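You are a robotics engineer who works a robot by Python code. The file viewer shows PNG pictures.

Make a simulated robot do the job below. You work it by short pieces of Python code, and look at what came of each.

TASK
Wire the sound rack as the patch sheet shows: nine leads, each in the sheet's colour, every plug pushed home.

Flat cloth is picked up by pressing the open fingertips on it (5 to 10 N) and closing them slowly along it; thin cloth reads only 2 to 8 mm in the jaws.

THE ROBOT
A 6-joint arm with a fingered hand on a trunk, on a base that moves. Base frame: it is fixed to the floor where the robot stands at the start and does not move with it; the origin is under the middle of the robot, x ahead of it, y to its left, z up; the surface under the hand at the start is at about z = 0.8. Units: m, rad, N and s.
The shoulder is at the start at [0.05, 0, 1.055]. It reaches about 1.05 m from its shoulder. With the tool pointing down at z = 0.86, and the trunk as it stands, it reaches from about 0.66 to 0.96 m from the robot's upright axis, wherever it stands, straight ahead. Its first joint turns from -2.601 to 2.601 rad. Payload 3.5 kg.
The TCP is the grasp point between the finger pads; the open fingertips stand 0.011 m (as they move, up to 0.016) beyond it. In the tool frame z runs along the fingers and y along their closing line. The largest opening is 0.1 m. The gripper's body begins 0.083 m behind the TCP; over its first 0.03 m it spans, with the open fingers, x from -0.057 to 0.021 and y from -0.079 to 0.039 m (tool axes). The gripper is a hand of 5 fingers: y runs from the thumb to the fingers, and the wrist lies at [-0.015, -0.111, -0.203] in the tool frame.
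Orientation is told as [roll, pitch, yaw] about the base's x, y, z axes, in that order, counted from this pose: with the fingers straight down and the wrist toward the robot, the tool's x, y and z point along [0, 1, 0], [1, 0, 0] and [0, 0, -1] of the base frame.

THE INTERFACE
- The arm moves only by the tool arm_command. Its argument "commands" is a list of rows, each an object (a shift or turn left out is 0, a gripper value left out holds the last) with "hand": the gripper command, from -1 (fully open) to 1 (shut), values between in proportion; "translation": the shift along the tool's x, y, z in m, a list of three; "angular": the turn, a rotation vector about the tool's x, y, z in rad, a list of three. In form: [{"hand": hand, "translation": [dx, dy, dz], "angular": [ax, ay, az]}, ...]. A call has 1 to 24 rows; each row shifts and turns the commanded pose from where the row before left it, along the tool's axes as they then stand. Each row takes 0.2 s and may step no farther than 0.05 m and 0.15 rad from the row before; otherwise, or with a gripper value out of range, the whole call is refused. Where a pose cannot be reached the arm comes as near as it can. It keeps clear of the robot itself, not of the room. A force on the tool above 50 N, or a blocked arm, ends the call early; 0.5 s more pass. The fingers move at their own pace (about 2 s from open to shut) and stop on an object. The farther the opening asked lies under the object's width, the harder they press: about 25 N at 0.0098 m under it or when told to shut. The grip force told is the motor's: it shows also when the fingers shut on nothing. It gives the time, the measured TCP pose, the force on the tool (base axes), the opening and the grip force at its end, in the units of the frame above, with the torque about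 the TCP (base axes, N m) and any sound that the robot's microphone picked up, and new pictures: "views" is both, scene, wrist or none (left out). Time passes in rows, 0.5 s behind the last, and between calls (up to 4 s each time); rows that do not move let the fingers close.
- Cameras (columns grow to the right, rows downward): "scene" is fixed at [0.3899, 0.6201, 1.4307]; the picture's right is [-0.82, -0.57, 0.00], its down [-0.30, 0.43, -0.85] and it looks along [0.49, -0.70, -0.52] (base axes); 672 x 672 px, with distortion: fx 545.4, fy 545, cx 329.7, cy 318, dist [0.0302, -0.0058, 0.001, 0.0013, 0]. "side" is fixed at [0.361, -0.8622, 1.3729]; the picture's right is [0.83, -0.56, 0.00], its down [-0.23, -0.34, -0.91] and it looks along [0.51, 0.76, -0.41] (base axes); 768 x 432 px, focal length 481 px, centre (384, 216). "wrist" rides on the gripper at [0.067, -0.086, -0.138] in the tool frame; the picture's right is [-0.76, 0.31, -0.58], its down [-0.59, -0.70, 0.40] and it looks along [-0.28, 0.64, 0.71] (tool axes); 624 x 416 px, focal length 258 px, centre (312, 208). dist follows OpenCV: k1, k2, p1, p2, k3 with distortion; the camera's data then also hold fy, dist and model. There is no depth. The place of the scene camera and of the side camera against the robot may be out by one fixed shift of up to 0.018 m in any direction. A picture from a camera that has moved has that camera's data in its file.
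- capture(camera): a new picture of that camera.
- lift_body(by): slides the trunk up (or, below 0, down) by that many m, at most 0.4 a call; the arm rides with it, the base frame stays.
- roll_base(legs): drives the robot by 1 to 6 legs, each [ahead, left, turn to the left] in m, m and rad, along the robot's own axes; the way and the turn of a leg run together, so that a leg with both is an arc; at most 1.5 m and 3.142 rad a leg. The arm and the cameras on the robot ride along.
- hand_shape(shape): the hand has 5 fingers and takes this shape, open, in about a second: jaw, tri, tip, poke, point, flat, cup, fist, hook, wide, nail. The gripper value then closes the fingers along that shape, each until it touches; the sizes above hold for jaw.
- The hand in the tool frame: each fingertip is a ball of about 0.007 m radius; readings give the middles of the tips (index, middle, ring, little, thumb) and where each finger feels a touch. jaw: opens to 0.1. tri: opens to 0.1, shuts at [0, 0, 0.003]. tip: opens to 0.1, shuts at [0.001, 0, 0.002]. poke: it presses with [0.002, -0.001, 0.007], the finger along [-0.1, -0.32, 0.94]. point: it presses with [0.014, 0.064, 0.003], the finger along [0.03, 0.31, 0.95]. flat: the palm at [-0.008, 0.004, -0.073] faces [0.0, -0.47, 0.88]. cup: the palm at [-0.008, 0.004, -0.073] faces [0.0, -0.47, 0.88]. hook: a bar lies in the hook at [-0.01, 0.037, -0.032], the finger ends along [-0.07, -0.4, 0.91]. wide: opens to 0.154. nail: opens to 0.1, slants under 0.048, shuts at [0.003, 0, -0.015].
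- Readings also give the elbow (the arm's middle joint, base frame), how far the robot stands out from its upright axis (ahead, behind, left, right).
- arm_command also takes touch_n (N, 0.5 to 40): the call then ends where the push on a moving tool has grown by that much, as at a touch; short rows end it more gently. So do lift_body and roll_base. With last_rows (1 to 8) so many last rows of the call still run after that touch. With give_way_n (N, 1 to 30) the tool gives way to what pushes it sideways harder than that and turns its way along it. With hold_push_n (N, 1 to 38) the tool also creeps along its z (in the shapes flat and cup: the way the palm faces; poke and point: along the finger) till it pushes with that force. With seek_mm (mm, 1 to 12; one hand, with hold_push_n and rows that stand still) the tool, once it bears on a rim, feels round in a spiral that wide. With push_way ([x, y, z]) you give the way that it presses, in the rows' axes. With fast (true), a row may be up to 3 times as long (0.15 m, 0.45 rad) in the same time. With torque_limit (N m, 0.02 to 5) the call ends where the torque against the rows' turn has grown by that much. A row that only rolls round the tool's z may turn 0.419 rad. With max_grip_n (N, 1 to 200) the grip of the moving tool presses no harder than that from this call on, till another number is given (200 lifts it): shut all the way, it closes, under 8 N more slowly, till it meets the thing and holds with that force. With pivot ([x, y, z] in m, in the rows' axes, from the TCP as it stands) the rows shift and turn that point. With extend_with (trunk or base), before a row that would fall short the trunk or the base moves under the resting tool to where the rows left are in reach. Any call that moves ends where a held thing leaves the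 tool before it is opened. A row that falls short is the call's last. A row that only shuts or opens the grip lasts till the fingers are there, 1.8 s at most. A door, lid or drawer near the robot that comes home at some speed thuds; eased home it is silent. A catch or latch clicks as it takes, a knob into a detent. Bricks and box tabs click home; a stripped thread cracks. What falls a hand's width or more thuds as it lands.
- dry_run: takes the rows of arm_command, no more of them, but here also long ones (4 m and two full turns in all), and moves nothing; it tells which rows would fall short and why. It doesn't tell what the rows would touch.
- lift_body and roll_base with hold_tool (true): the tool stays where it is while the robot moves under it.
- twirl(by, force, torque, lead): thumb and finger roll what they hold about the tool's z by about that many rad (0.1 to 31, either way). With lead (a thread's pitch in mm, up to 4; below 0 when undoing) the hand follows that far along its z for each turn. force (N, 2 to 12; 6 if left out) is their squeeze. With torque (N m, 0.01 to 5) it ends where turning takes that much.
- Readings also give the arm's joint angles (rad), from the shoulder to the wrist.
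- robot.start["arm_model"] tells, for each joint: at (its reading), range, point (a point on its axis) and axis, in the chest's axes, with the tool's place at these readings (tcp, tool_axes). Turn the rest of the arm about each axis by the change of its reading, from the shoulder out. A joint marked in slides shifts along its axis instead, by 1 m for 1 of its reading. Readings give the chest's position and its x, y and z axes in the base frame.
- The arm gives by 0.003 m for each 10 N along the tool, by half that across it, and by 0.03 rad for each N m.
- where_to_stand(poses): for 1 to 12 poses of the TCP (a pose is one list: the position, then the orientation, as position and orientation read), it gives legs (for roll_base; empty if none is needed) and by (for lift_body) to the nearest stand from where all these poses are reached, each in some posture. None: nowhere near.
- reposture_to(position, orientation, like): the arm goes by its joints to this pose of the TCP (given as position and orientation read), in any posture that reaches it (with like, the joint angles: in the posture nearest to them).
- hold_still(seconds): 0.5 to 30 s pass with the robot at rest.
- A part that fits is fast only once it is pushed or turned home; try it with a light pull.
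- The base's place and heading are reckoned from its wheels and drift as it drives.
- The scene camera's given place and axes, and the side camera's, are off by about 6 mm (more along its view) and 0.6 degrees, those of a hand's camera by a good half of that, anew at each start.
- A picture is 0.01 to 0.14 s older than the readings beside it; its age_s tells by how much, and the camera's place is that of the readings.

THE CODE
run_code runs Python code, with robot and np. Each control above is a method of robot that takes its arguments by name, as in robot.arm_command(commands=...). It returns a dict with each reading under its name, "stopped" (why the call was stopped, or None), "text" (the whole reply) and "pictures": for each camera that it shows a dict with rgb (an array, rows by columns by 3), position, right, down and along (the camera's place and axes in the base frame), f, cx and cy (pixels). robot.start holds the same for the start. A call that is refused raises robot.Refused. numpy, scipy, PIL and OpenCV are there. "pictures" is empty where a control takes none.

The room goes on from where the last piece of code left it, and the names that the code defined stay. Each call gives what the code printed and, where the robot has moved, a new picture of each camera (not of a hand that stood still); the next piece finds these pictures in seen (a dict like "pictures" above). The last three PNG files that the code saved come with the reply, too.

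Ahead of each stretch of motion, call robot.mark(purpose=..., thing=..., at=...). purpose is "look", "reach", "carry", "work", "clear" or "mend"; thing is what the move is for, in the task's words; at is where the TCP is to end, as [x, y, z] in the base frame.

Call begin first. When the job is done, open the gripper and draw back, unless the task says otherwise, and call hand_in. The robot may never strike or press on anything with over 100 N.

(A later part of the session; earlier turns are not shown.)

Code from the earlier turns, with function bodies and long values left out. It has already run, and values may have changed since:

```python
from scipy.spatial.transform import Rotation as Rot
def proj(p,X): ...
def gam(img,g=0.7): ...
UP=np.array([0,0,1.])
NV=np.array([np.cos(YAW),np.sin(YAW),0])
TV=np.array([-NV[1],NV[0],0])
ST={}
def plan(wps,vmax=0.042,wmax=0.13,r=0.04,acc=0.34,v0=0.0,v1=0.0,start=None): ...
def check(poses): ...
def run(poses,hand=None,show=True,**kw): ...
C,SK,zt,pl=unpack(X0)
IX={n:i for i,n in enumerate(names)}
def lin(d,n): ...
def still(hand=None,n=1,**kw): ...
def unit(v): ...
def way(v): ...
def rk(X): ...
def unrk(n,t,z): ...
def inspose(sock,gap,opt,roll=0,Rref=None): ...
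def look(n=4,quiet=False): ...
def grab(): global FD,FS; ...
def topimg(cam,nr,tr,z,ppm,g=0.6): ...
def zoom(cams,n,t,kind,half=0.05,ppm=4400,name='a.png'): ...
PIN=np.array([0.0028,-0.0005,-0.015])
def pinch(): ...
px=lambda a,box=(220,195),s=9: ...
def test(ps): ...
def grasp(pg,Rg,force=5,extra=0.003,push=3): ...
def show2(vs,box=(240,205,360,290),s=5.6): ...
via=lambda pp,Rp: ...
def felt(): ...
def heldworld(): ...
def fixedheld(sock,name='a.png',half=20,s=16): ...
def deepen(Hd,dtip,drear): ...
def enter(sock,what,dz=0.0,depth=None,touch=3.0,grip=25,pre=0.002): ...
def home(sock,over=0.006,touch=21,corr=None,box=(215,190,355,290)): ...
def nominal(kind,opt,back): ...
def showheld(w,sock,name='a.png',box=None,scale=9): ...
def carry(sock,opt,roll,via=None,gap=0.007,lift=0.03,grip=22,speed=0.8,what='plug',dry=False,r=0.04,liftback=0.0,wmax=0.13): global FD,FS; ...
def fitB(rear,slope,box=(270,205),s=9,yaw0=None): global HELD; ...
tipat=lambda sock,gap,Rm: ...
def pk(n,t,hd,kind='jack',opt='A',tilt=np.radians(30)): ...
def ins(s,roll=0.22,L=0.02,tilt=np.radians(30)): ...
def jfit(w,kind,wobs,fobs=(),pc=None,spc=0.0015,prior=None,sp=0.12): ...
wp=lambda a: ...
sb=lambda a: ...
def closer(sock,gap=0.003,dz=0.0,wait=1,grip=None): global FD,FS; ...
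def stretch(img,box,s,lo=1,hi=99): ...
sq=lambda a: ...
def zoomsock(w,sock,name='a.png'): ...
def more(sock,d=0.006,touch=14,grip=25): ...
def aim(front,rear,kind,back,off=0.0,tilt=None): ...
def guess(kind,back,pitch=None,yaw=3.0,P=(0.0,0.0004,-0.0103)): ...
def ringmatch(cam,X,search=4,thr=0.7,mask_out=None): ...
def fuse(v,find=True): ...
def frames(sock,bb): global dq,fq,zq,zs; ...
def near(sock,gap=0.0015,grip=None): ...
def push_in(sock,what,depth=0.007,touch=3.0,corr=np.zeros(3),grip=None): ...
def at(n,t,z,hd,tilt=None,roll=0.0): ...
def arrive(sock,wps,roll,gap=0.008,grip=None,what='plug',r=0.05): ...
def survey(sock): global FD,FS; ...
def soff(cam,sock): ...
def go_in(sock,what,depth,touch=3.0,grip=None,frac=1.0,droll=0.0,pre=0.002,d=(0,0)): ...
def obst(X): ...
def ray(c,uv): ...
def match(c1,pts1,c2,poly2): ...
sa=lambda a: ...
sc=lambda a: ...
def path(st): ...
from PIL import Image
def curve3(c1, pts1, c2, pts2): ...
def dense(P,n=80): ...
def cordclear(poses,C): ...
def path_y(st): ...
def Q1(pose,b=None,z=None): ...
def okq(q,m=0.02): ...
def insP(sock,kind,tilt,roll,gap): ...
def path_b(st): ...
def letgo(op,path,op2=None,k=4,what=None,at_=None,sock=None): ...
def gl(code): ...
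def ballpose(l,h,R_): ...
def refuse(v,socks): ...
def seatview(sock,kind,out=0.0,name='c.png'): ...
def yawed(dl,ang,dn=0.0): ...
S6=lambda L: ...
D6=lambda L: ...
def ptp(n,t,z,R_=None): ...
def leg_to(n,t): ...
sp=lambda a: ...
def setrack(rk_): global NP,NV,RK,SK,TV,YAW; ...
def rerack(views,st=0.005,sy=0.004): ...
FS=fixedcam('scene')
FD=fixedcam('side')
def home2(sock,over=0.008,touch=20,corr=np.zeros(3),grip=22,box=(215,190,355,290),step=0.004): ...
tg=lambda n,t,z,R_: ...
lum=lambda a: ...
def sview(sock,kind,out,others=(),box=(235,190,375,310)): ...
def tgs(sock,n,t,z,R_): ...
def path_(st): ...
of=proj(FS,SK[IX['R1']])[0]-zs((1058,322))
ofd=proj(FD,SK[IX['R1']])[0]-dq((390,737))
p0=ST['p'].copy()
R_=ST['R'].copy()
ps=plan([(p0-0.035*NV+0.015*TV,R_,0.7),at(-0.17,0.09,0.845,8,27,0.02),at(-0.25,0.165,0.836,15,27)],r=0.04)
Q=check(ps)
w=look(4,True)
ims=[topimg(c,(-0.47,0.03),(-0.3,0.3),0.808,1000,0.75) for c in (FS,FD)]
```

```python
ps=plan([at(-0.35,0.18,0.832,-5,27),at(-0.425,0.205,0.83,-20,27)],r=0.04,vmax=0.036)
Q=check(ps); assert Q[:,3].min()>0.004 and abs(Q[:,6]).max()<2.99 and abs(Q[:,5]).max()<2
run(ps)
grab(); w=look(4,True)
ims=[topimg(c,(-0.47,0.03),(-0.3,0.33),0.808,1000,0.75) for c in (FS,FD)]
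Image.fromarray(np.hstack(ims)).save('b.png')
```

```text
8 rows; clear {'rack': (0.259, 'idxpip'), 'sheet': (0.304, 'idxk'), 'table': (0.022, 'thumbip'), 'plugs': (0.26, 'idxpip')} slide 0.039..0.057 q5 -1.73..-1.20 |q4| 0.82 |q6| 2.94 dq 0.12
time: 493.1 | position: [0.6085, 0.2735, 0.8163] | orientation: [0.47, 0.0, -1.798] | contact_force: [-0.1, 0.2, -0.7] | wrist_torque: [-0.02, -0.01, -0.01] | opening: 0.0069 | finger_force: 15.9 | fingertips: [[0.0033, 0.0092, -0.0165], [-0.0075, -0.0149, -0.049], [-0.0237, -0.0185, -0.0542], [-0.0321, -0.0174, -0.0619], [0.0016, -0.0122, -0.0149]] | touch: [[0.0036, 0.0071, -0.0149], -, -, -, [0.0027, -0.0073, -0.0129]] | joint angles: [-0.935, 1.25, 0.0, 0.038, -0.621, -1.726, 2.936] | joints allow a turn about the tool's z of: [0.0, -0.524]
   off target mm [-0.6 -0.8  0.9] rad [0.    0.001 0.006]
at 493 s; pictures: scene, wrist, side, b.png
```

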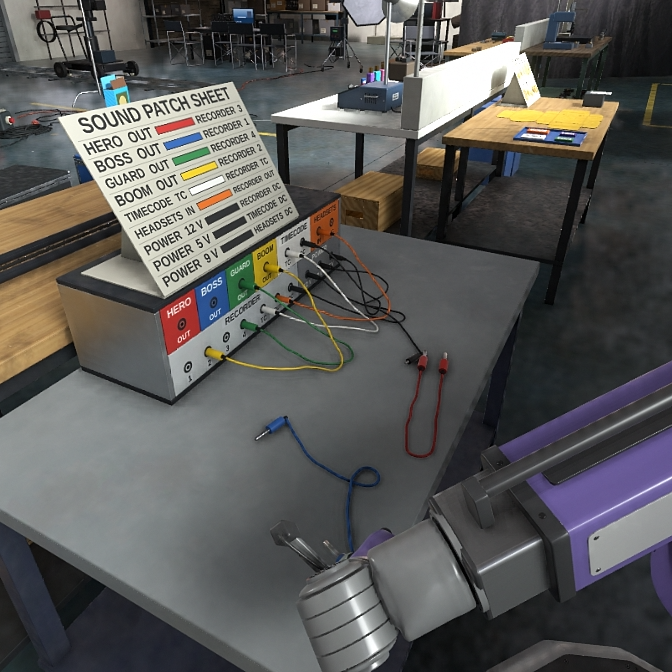

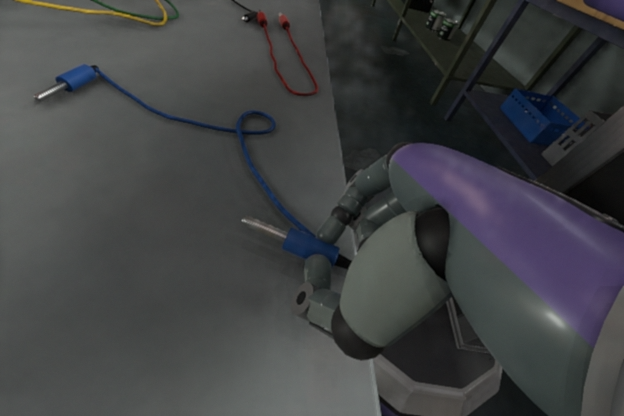

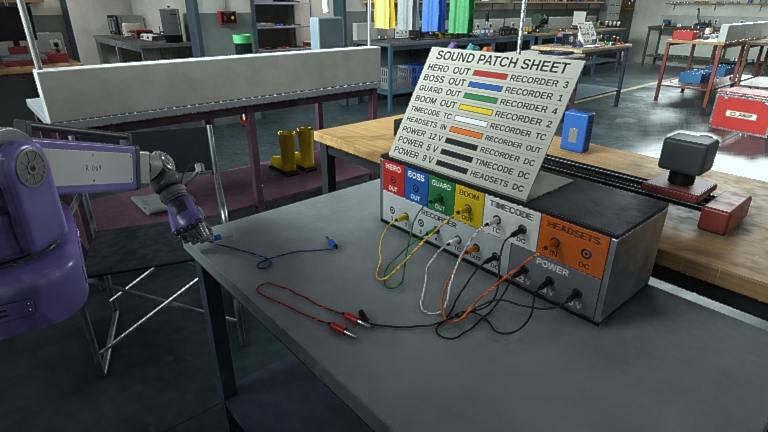

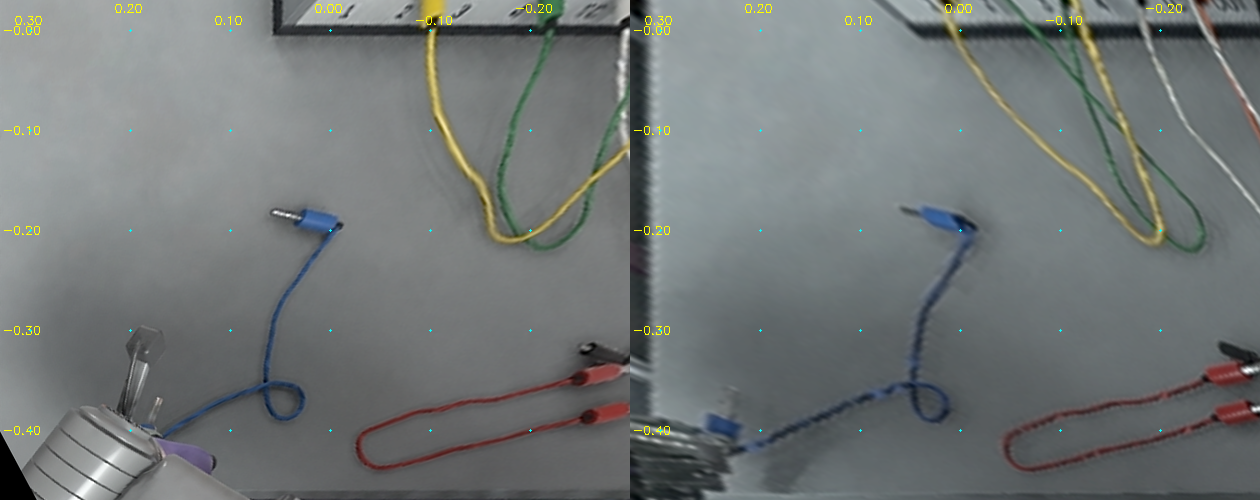

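```python
pk_=at(-0.222,0.195,0.809,80,27)
ps=plan([at(-0.33,0.24,0.835,15,27),at(-0.255,0.225,0.832,55,27),(pk_[0]+0.012*UP,pk_[1])],r=0.04)
Q=check(ps+[pk_]); assert Q[:,3].min()>0.004 and abs(Q[:,6]).max()<2.99 and abs(Q[:,5]).max()<2
run(ps)
r=run(lin(-0.014*UP,4),touch_n=2.5); print(rk(pinch()))
grab(); w=look(4,True)
ims=[topimg(c,(-0.47,0.03),(-0.3,0.33),0.808,1000,0.75) for c in (FS,FD)]
Image.fromarray(np.hstack(ims)).save('b.png')
```

```text
17 rows; clear {'rack': (0.21, 'idxpip'), 'sheet': (0.266, 'idxk'), 'table': (0.001, 'thumbip'), 'plugs': (0.225, 'litk')} slide 0.015..0.046 q5 -1.71..-0.44 |q4| 0.83 |q6| 2.91 dq 0.36
time: 496.8 | position: [0.8099, 0.2921, 0.8053] | orientation: [0.475, -0.004, -0.057] | contact_force: [-0.1, -0.3, -0.4] | wrist_torque: [-0.02, -0.02, 0.01] | opening: 0.0066 | finger_force: 16.4 | fingertips: [[0.0038, 0.0112, -0.0151], [-0.0075, -0.0149, -0.049], [-0.0235, -0.0187, -0.0562], [-0.0321, -0.0174, -0.0619], [0.0023, -0.012, -0.0146]] | touch: [[0.0027, 0.0071, -0.0135], -, -, -, [0.0022, -0.007, -0.0105]] | joint angles: [-0.387, 1.23, 0.0, 0.04, 0.18, -0.456, 0.463] | joints allow a turn about the tool's z of: [2.618, 0.0]
   off target mm [ 1.3 -1.5 -1.1] rad [ 0.004 -0.004  0.001]
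time: 498.1 | position: [0.8083, 0.2905, 0.796] | orientation: [0.473, -0.004, -0.059] | contact_force: [0.3, -1.2, 0.8] | wrist_torque: [-0.03, -0.05, -0.04] | opening: 0.0067 | finger_force: 15.9 | fingertips: [[0.0051, 0.0107, -0.0153], [-0.0075, -0.0149, -0.049], [-0.0235, -0.0187, -0.0562], [-0.0321, -0.0174, -0.0619], [0.0026, -0.012, -0.0155]] | touch: [[0.0043, 0.0087, -0.0133], -, -, -, [0.0044, -0.0069, -0.0102]] | joint angles: [-0.386, 1.215, 0.0, 0.044, 0.187, -0.44, 0.454] | joints allow a turn about the tool's z of: [2.618, 0.0] | stopped in row 4: the force on the tool changed by as much as was asked; the commanded pose now lies on the row's line, as far along as the tool got
   off target mm [-1.6 -1.6  4.7] rad [-0.002  0.    -0.002]
[-0.2227  0.1919  0.8106]
at 498 s; pictures: scene, wrist, side, b.png
```

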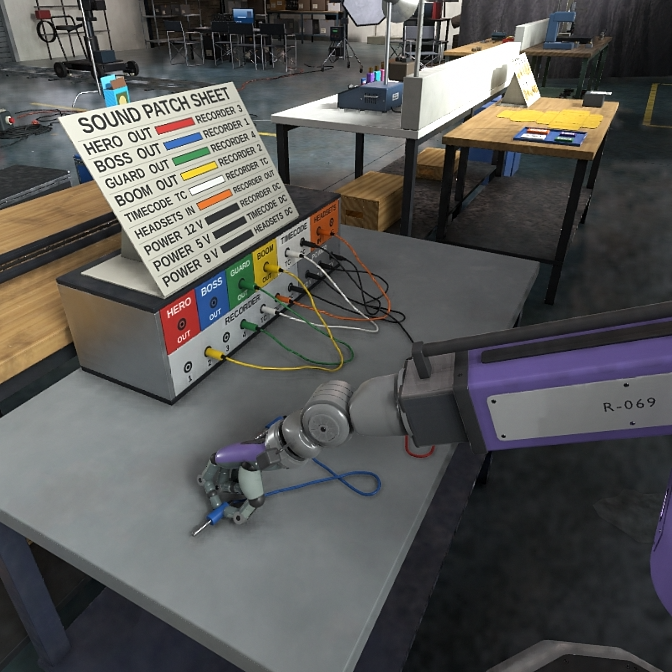

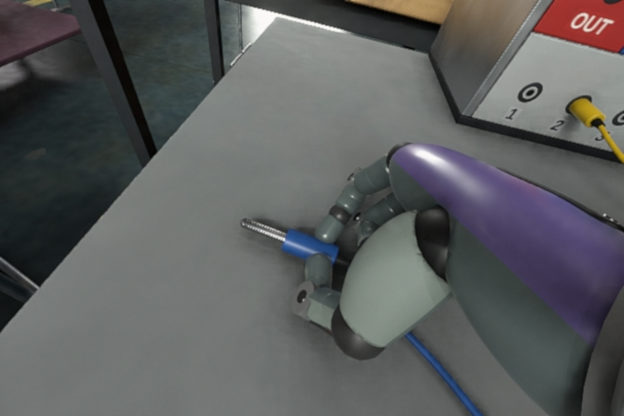

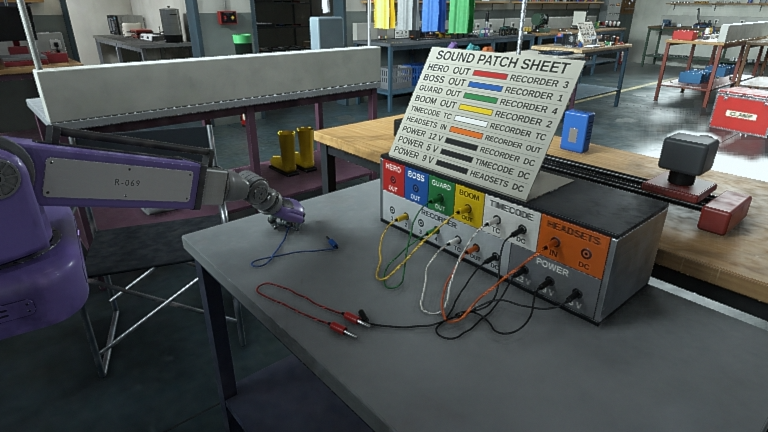

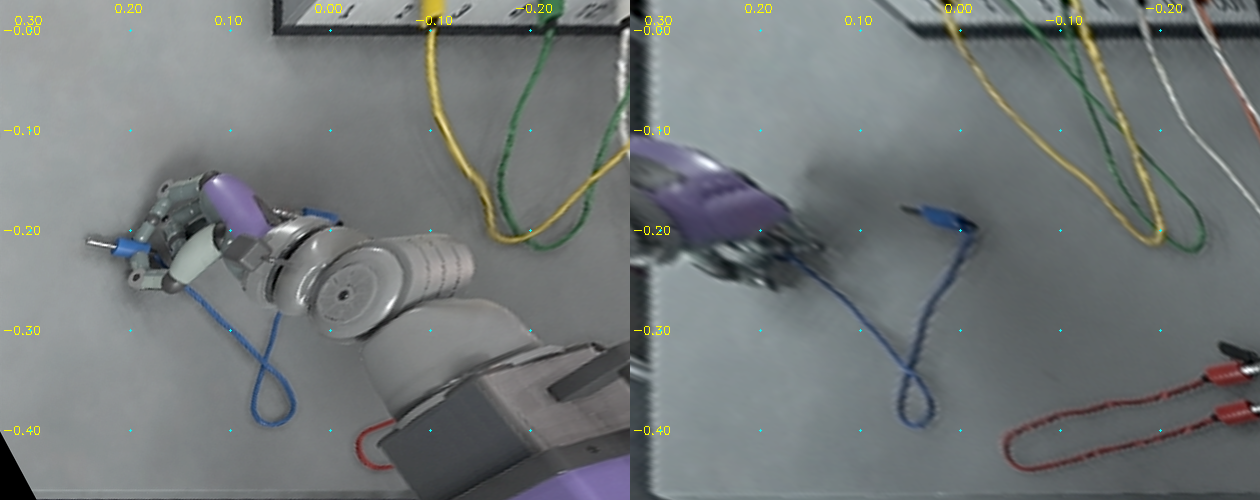

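```python
pg,Rg=aim((-0.1865,0.028),(-0.193,-0.003),'jack',0.023)
def path_(st):
    p0,R_=st
    return plan([(p0+0.032*UP,R_,0.6),(pg+0.04*UP+0.03*TV,Rg),(pg+0.018*UP,Rg)],r=0.025,start=st)
letgo(0.022,path_,what="blue lead's other plug",at_=pg,sock="blue lead's plug")
w=look(8); c_=(-0.205,0.01)
zoom([w['cam']|{'rgb':gam(w['rgb'])}],*c_,'jack',0.06,8000,'a.png')
grab(); Image.fromarray(np.hstack([topimg(c,(-0.47,0.03),(-0.3,0.33),0.808,1000,0.75) for c in (FS,FD)])).save('b.png')
```

```text
8 rows; clear {'rack': (0.14, 'idxpip'), 'sheet': (0.187, 'idxk'), 'table': (0.014, 'thumbip'), 'plugs': (0.096, 'idxpip')} slide 0.032..0.054 q5 -0.60..-0.46 |q4| 0.57 |q6| 0.46 dq 0.13
time: 501.9 | position: [0.8657, 0.1084, 0.8116] | orientation: [0.475, 0.003, -0.087] | contact_force: [-0.6, 0.5, -0.2] | wrist_torque: [-0.02, 0.0, -0.01] | opening: 0.0227 | finger_force: 0.1 | fingertips: [[0.0029, 0.0188, -0.0131], [-0.008, -0.0121, -0.0315], [-0.0231, -0.0177, -0.0414], [-0.0334, -0.0158, -0.0497], [0.0023, -0.0197, -0.0144]] | joint angles: [-0.012, 1.251, 0.0, 0.058, 0.583, -0.607, -0.124] | joints allow a turn about the tool's z of: [2.967, -2.967]
   off target mm [ 4.4 -0.7 -0.3]
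look: socks ['R1', 'R3'] d [-0.7 -0.1  0.2  1.1 -1.3 -1.2] res [0.09 0.09]
at 502 s; pictures: scene, wrist, side, a.png, b.png
```

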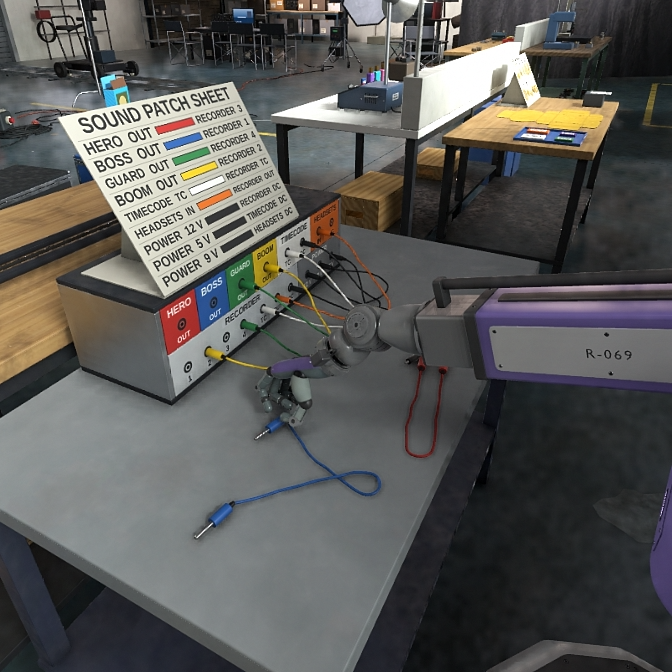

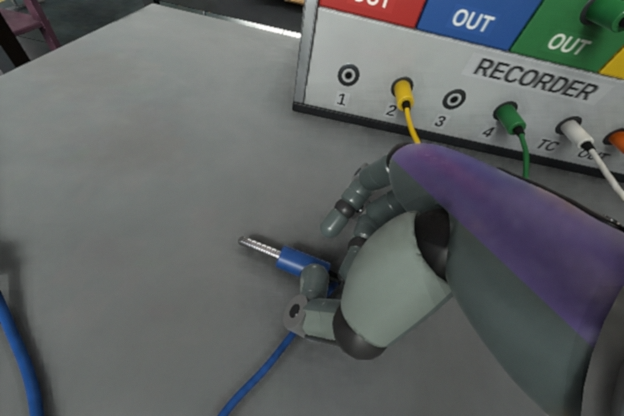

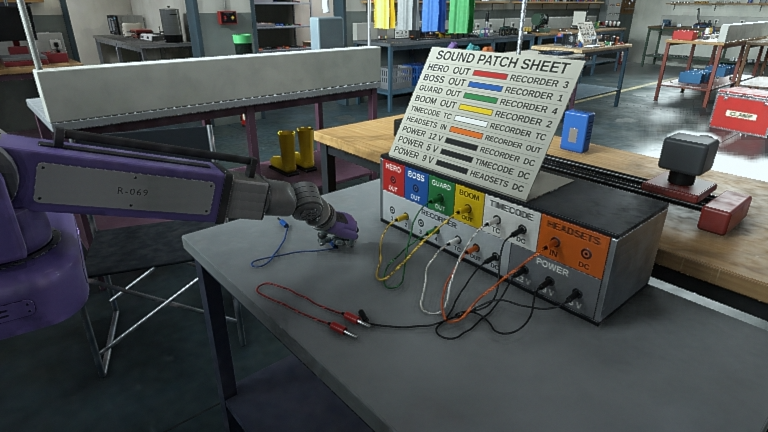

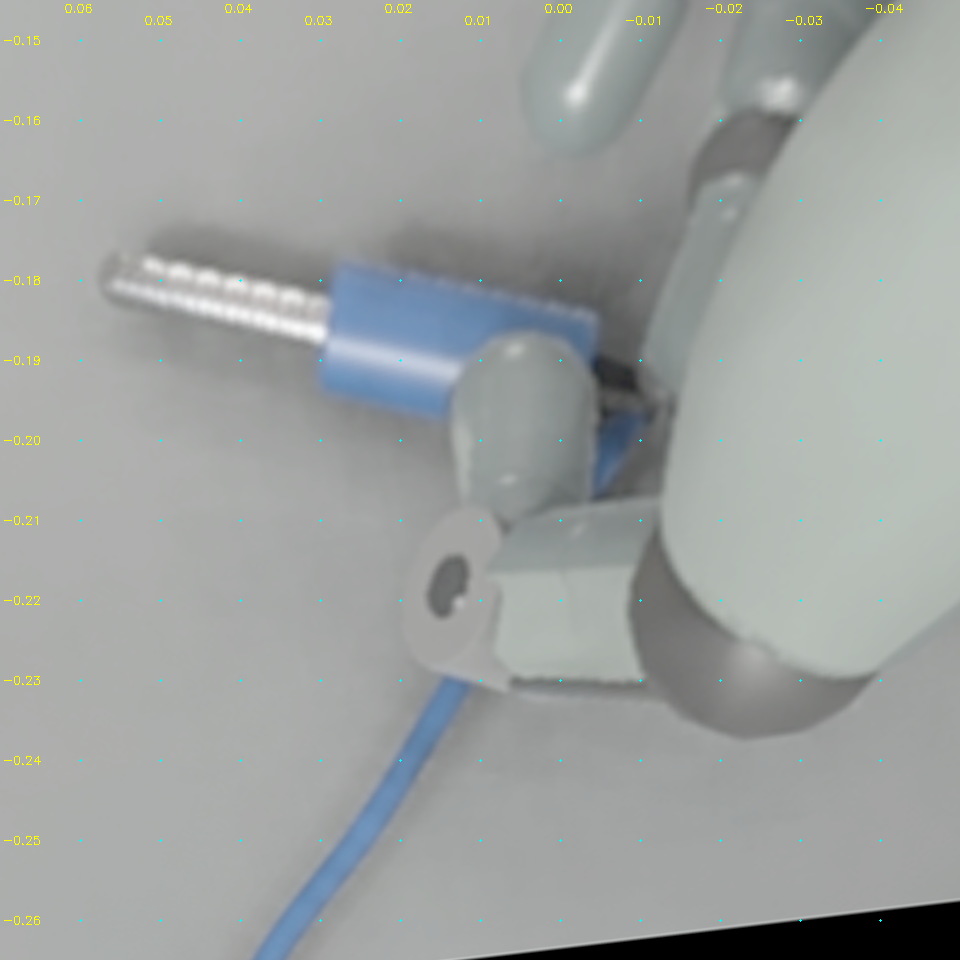

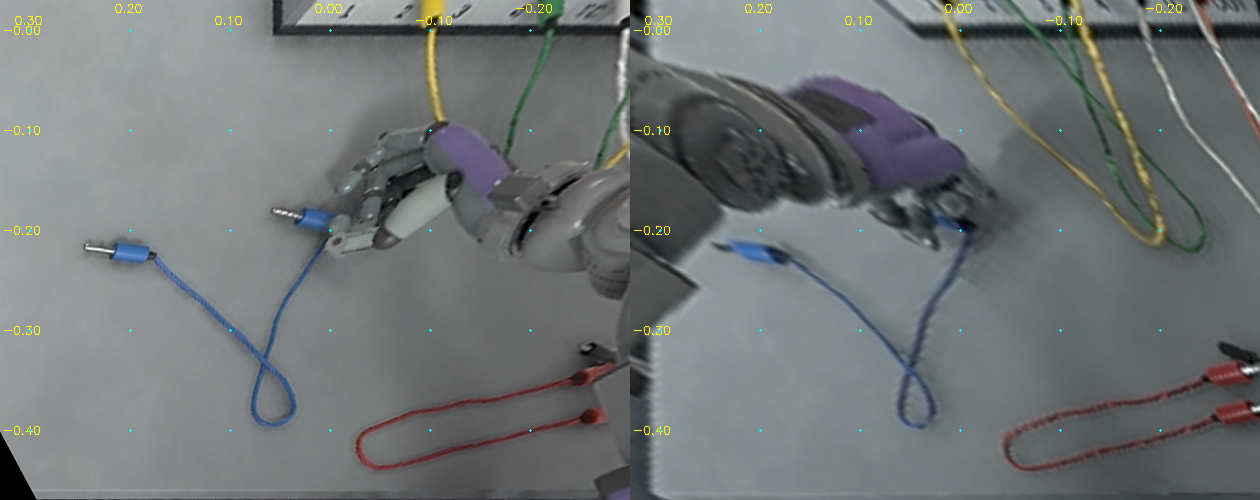

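```python
pg,Rg=aim((-0.185,0.029),(-0.1913,-0.003),'jack',0.021)
f_=unit(unrk(-0.185,0.029,0)-unrk(-0.1913,-0.003,0)); Rq=Rot.from_rotvec(f_*0.05).as_matrix()@Rg; pg=pg+Rg@PIN-Rq@PIN; Rg=Rq
w0,w1=grasp(pg,Rg); w2=w1
if w1 is not w0:
    r=still(1.0,2,max_grip_n=15,hold_push_n=3.5,push_way=way(-UP)); w2=look(3,True)
HELD=guess('jack',0.022,pitch=27,yaw=1.0,P=(0.0028,-0.0005,-0.0145)); show2((w0,w2),(225,195,360,290),5); print(felt(),rk(pinch()))
```

```text
down: [0.8599, 0.1138, 0.7951] [1.2, 0.7, 1.8] [[-0.0024, 0.0164, -0.0068], None, None, None, None] stopped in row 6: the force on
pinch [-0.1916  0.01    0.8105]
time: 505.7 | position: [0.859, 0.1135, 0.7944] | orientation: [0.472, 0.051, -0.079] | contact_force: [-0.5, -0.8, 3.1] | mean force: [-0.57, -0.89, 3.89] | wrist_torque: [0.02, 0.01, 0.01] | opening: 0.0088 | finger_force: 4.9 | fingertips: [[0.0037, 0.0114, -0.015], [-0.0076, -0.0159, -0.0447], [-0.0224, -0.019, -0.0504], [-0.0316, -0.0183, -0.0599], [0.0033, -0.013, -0.0148]] | touch: [[0.0029, 0.0077, -0.0156], -, -, -, [0.0054, -0.0089, -0.0122]] | joint angles: [-0.021, 1.234, 0.0, 0.065, 0.557, -0.634, -0.096] | joints allow a turn about the tool's z of: [2.967, -2.967]
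pinch [-0.1916  0.0098  0.8091]
time: 506.5 | position: [0.859, 0.1136, 0.7943] | orientation: [0.472, 0.051, -0.08] | contact_force: [0.1, 0.1, 3.8] | mean force: [-0.82, 0.01, 3.28] | wrist_torque: [-0.04, 0.04, -0.01] | opening: 0.0067 | finger_force: 15.2 | fingertips: [[0.0086, 0.0093, -0.0161], [-0.0084, -0.0155, -0.0481], [-0.0233, -0.0193, -0.0535], [-0.0327, -0.0179, -0.0614], [0.0033, -0.013, -0.0141]] | touch: [[0.0073, 0.0058, -0.0149], -, -, -, [0.0043, -0.0076, -0.0104]] | joint angles: [-0.021, 1.234, 0.0, 0.065, 0.557, -0.632, -0.093] | joints allow a turn about the tool's z of: [2.967, -2.967]
[ 0.0058 -0.0009 -0.0126] [-0.1914  0.0099  0.809 ]
at 507 s; pictures: scene, wrist, side, a.png
```

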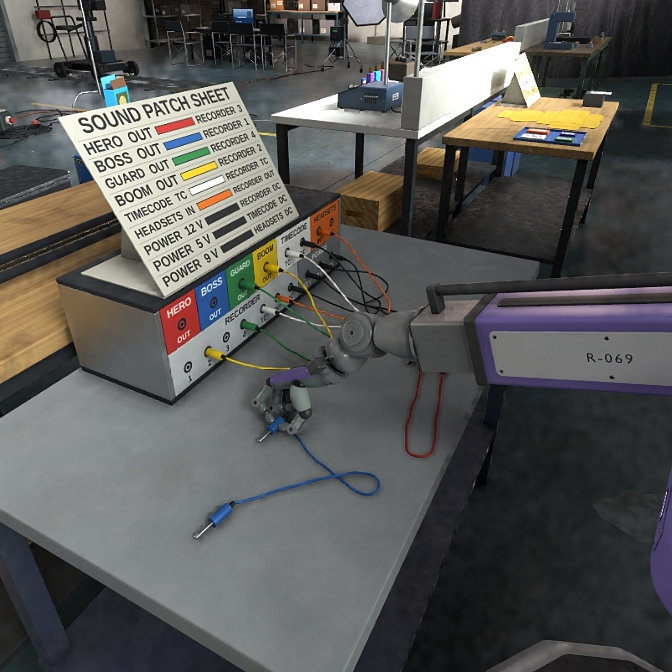

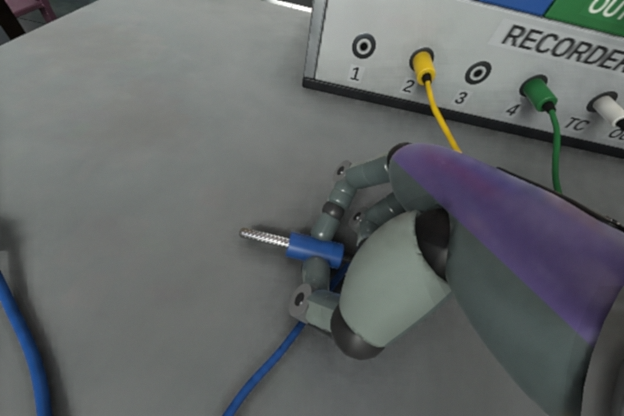

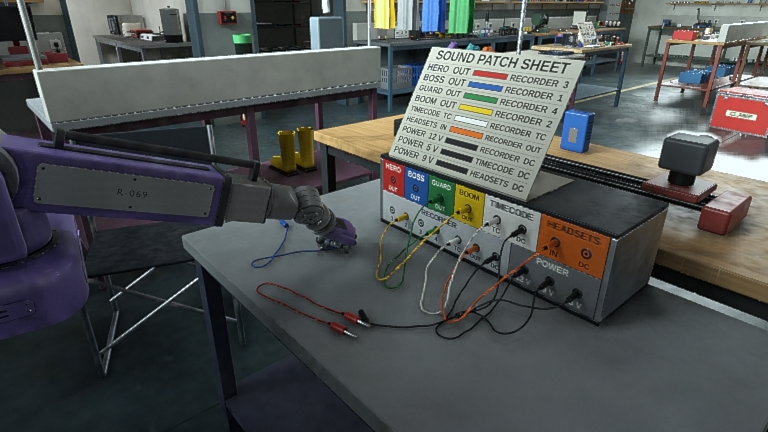

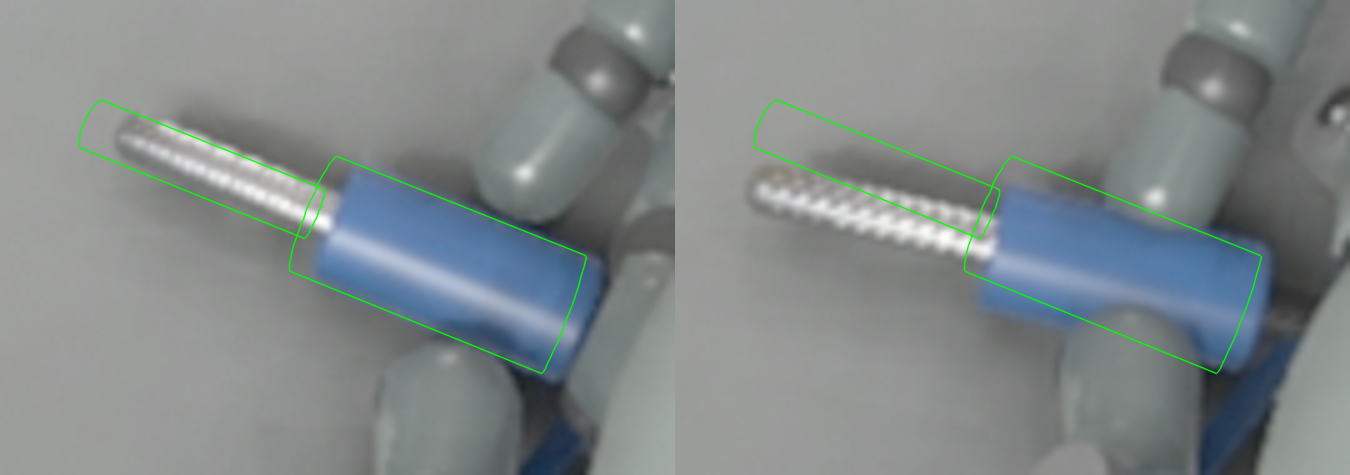

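```python
p0=ST['p'].copy(); R_=ST['R'].copy()
ps=plan([(p0+0.016*UP+0.003*NV,R_,0.35),at(-0.15,0.012,0.842,40,27,0.05)],r=0.02)
check(ps)
robot.mark(purpose="carry",thing="blue lead's first plug",at=[float(x) for x in inspose('R1',0.008,'A',0.08)[0]])
run(ps,1.0,max_grip_n=8)
w=look(6); show2((w2,w),(225,195,360,290),5)
```

```text
9 rows; clear {'rack': (0.119, 'idxpip'), 'sheet': (0.169, 'idxk'), 'table': (0.012, 'ringp'), 'plugs': (0.071, 'idxpip')} slide 0.059..0.072 q5 -0.65..-0.54 |q4| 0.54 |q6| 1.37 dq 0.29
time: 508.8 | position: [0.9024, 0.1187, 0.8256] | orientation: [0.469, 0.046, -0.758] | contact_force: [-0.3, -0.1, 0.0] | wrist_torque: [0.0, 0.01, -0.02] | opening: 0.0063 | finger_force: 8.0 | fingertips: [[0.0045, 0.01, -0.0148], [-0.0079, -0.0163, -0.0485], [-0.0235, -0.019, -0.0552], [-0.0319, -0.0176, -0.0623], [0.002, -0.0128, -0.0139]] | touch: [[0.0036, 0.0058, -0.0142], -, -, -, [0.0027, -0.0083, -0.0102]] | joint angles: [-0.204, 1.297, 0.0, 0.072, -0.435, -0.642, 1.381] | joints allow a turn about the tool's z of: [2.269, -0.349]
   off target mm [-1.  -0.5 -1.8] rad [-0.004 -0.001 -0.001]
look: socks ['R1', 'R3'] d [ 0.2  0.3  0.4 -1.3  0.9  0.5] res [0.06 0.04]
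at 509 s; pictures: scene, wrist, side, a.png
```

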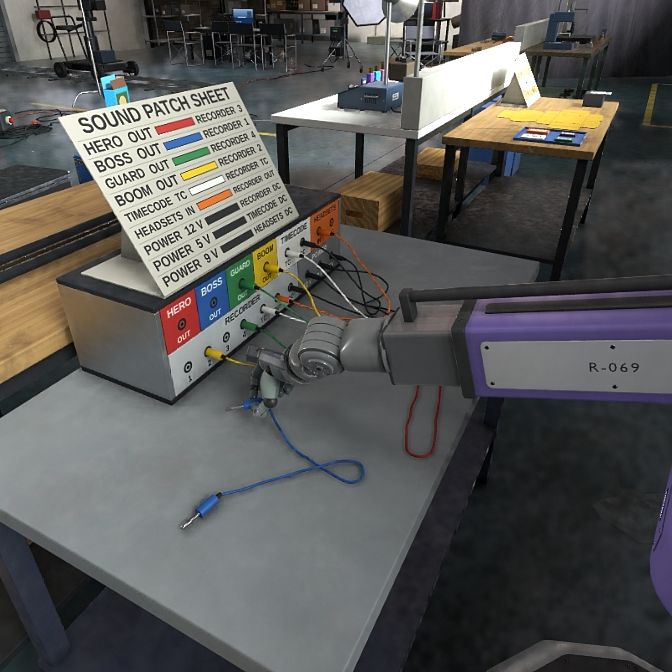

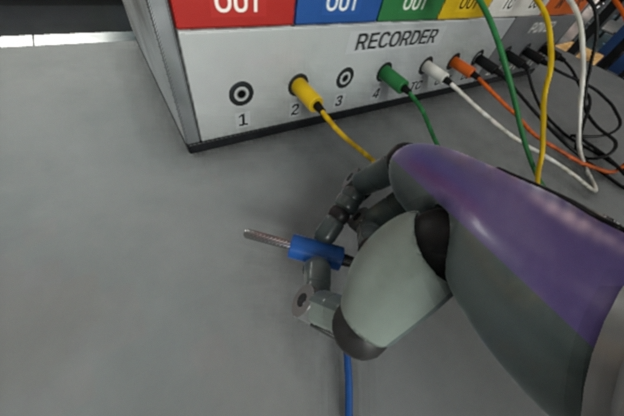

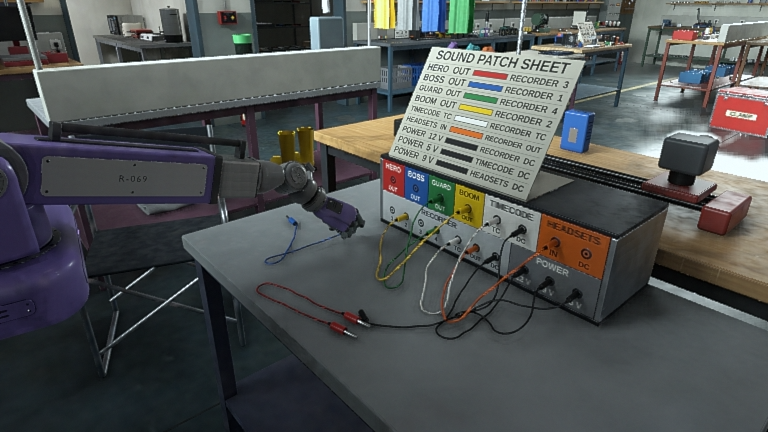

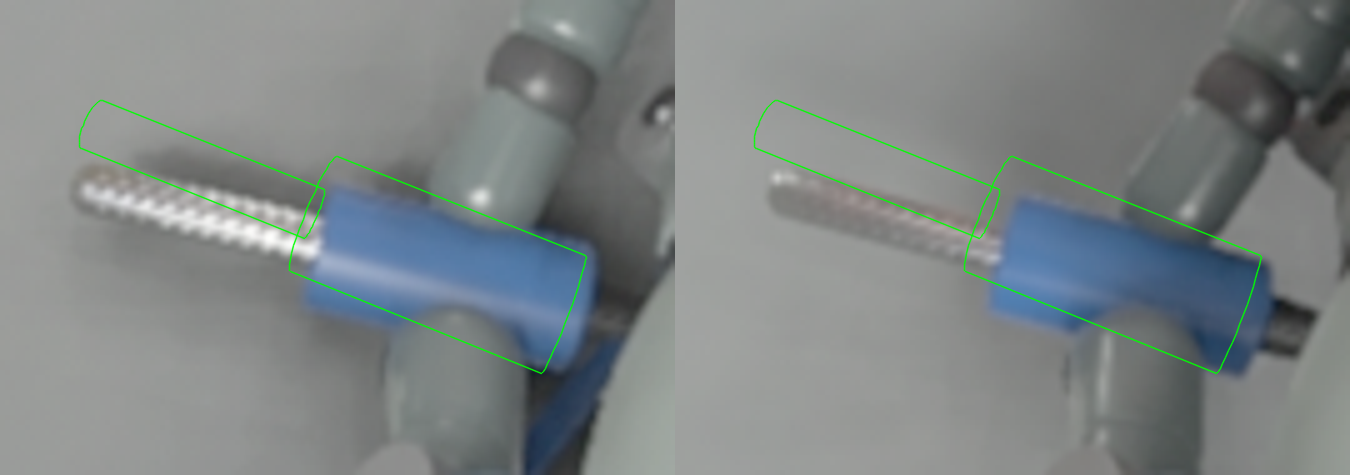

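```python
sq_=lambda a:px((a[0]-675,a[1]),(225,195),5)
HELD=jfit(w,'jack',[('tip',sq_((766,190)),0.5),('front',sq_((1002,258)),0.3),('rear',sq_((1258,322)),0.5)],pc=felt(),spc=0.002,prior=guess('jack',0.018,pitch=31,yaw=-4))
w=arrive('R1',[],0.08,what="blue lead's first plug",r=0.03)
```

```text
res [ 0.5 -0.4  0.2 -0.1 -0.5 -0.2  1.1  0.  -1.3  0.2  1.1] 
 axis at pinch [  1.2  -0.9 -12. ] behind front 19.2 pitch 27.2 yaw -6.9
14 rows; clear {'rack': (0.005, 'thumbip'), 'sheet': (0.039, 'cam'), 'table': (0.035, 'ringp'), 'plugs': (0.01, 'idxpip')} slide 0.075..0.263 q5 -1.24..-0.66 |q4| 0.72 |q6| 2.25 dq 0.13
time: 511.8 | position: [0.9984, 0.115, 0.8401] | orientation: [0.465, 0.079, -1.576] | contact_force: [0.1, -0.2, -0.1] | wrist_torque: [-0.03, 0.02, 0.02] | opening: 0.006 | finger_force: 7.8 | fingertips: [[0.0044, 0.01, -0.0162], [-0.0079, -0.0163, -0.0485], [-0.0235, -0.019, -0.0552], [-0.0319, -0.0176, -0.0623], [0.0001, -0.0138, -0.014]] | touch: [[0.0034, 0.0059, -0.015], -, -, -, [0.0009, -0.0076, -0.0121]] | joint angles: [-0.309, 1.386, 0.0, 0.222, -0.719, -1.248, 2.236] | joints allow a turn about the tool's z of: [1.222, -1.396]
   off target mm [-0.6  0.2 -0.2] rad [-0.001  0.001 -0.001]
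look: socks ['HERO', 'R1', 'R3'] d [ 1.1  0.8  1.3 -0.4  0.5 -0.7] res [0.03 0.13 0.08]
tip-socket (n,t,z) mm [-7.4  0.9  1.1] axis t,z deg [-0.1 -0.1]
at 512 s; pictures: scene, wrist, side, a.png, b.png, c.png
```

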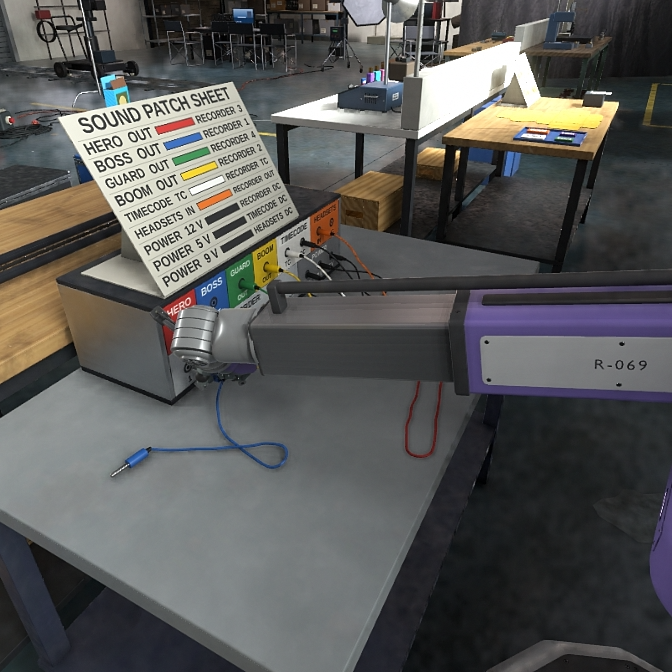

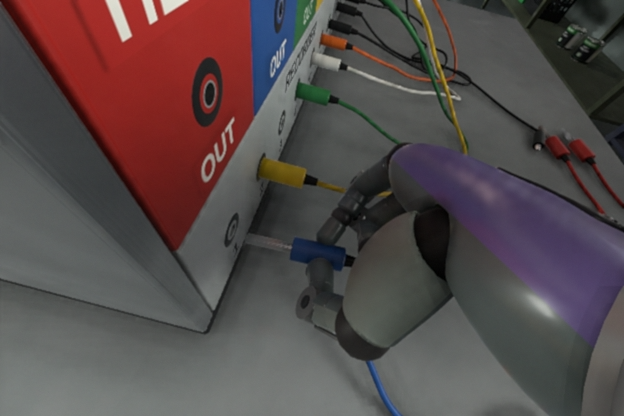

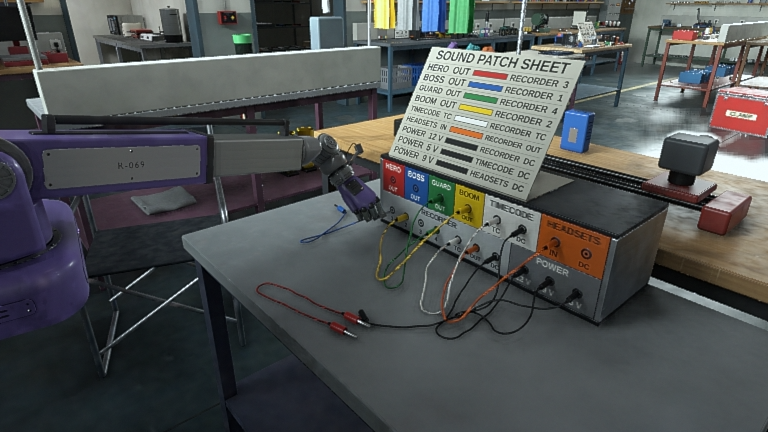

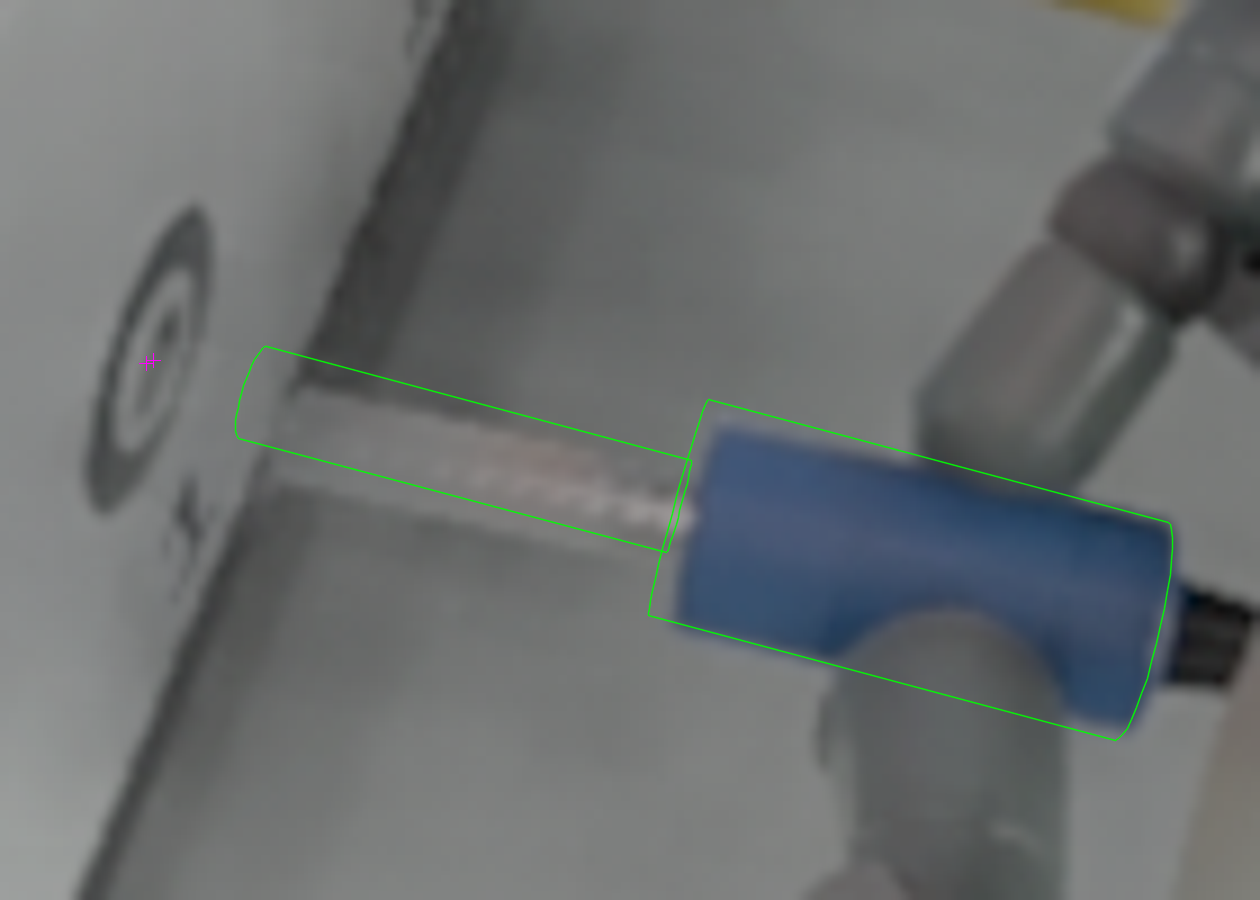

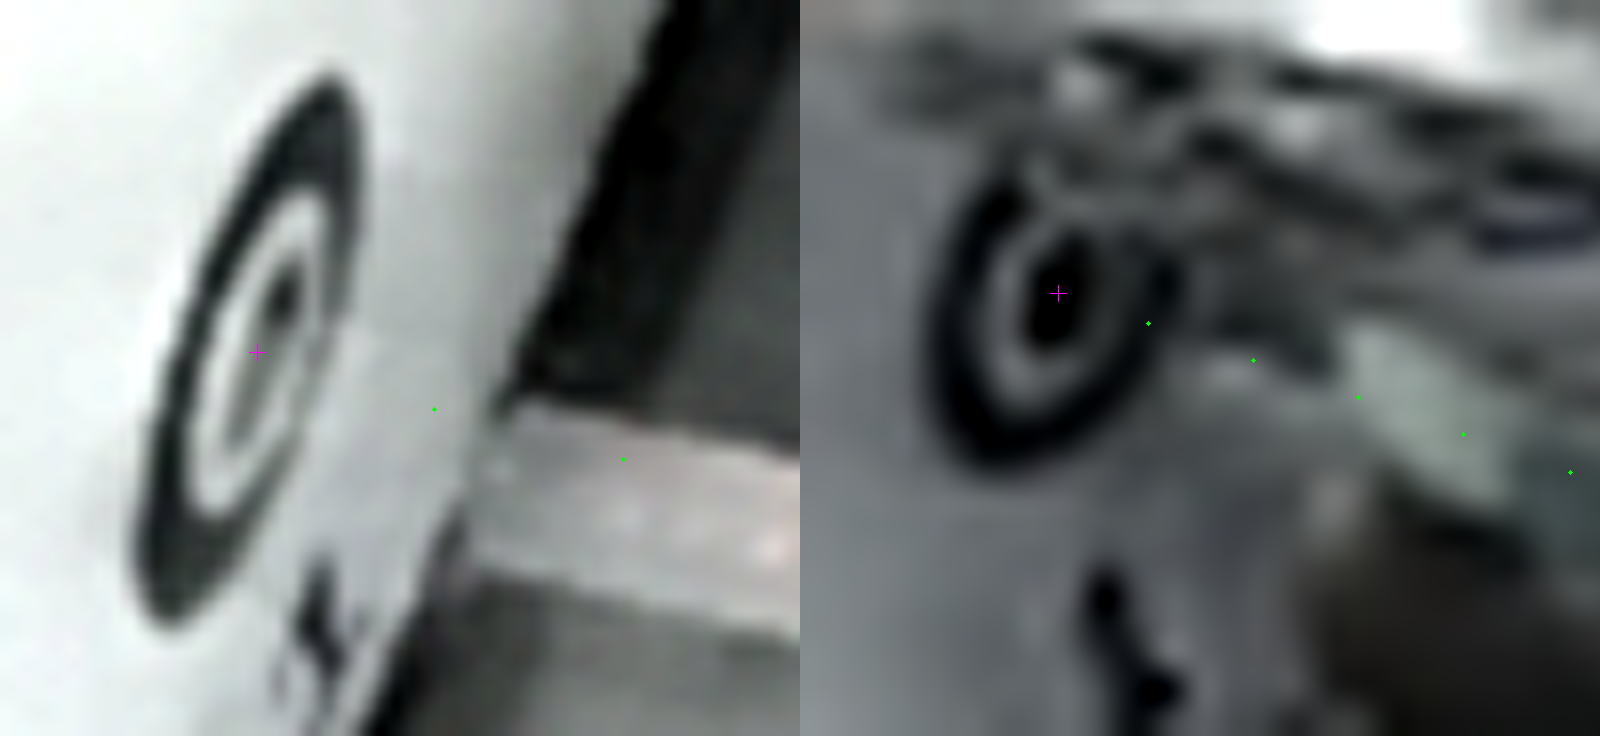

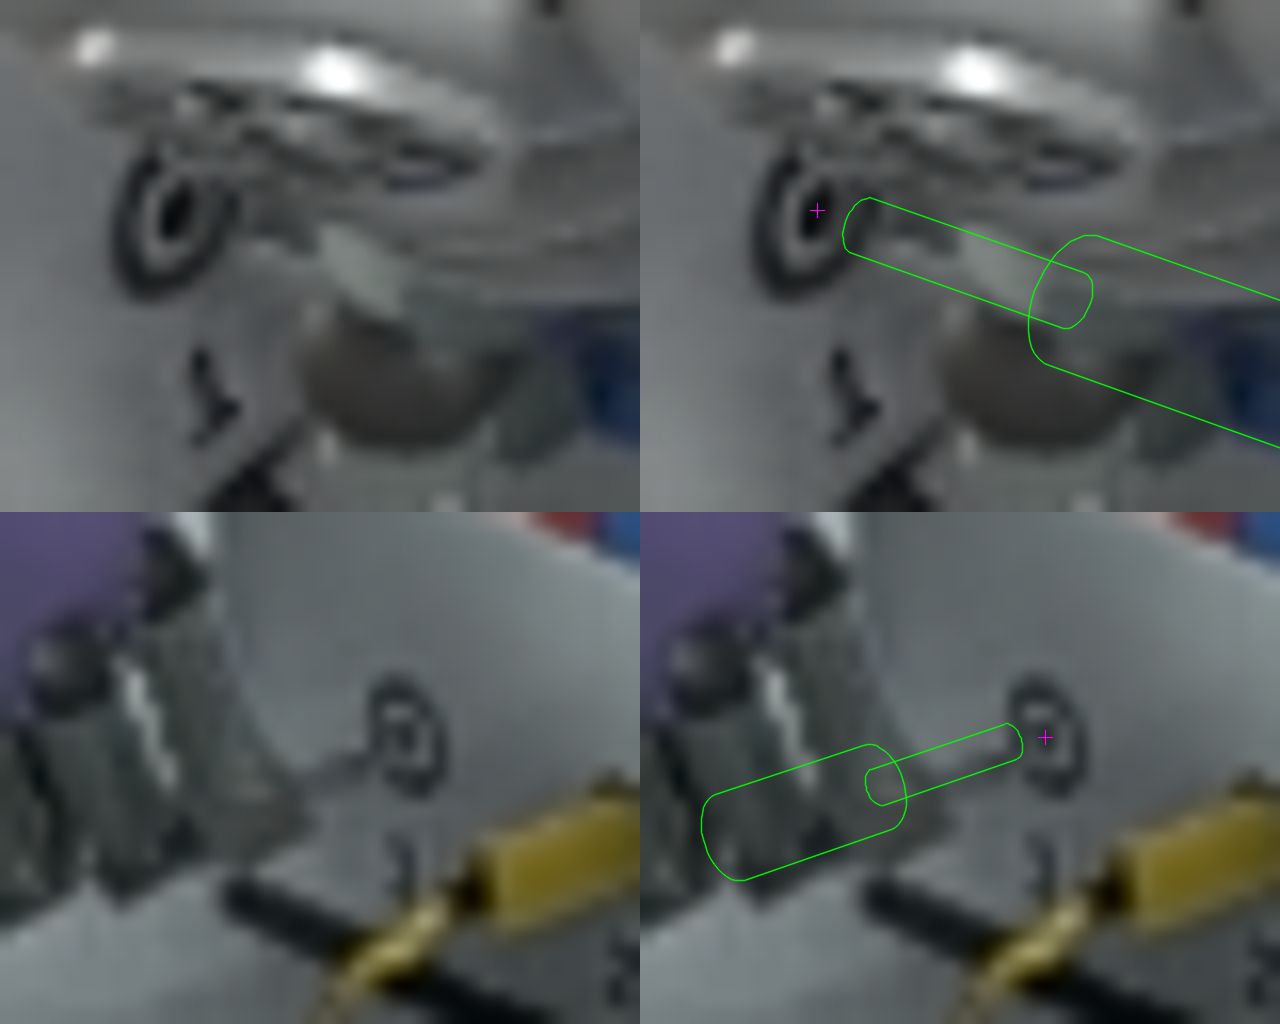

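```python
of=proj(FS,SK[IX['R1']])[0]-zs((1058,292)); ofd=proj(FD,SK[IX['R1']])[0]-dq((406,737)); print(of,ofd)
HELD=jfit(w,'jack',[('tip',zq((470,484)),0.5),('axis',zq((700,526)),0.3),('front',wp((697,530)),0.3),('rear',wp((1152,628)),0.4)],[(FS,'axis',zs((1250,405))+of,0.9),(FD,'axis',dq((330,776))+ofd,0.4),(FS,'axis',fq((612,385))+of,1.2)],pc=felt(),spc=0.002)
showheld(w,'R1'); fixedheld('R1','c.png')
pp,Rp=inspose('R1',0.002,None,Rref=ST['R']); print(np.degrees(Rot.from_matrix(Rp@ST['R'].T).as_rotvec()@np.array([NV,TV,UP]).T))
check([(pp,Rp),(pp+0.033*NV,Rp)]); check([(pp+0.033*NV+Rp@HELD['tip']-ST['R']@HELD['tip'],ST['R'])])
```

```text
[0.0036 0.0364] [-0.0187  0.0533]
res [-0.3 -0.2  1.  -0.5 -1.9  0.2 -0.6  1.  -0.5 -1.2  0.8  0.6  0.3  0.3 -0.6] 
 axis at pinch [ 0.1  0.2 -9.9] behind front 18.0 pitch 29.3 yaw -8.3
tip-socket (n,t,z) mm [-8.8  1.4 -2.9] axis t,z deg [ 1.5 -2. ]
[ 0.     -1.9747 -1.4771]
2 rows; clear {'rack': (0.005, 'thumbip'), 'sheet': (0.041, 'cam'), 'table': (0.05, 'ringp'), 'plugs': (0.012, 'idxpip')} slide 0.227..0.259 q5 -1.24..-1.24 |q4| 0.74 |q6| 2.28 dq 0.03
1 rows; clear {'rack': (0.006, 'thumbip'), 'sheet': (0.039, 'cam'), 'table': (0.053, 'ringp'), 'plugs': (0.012, 'idxdip')} slide 0.261..0.261 q5 -1.25..-1.25 |q4| 0.72 |q6| 2.22 dq 0.00
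at 512 s; pictures: a.png, c.png
```

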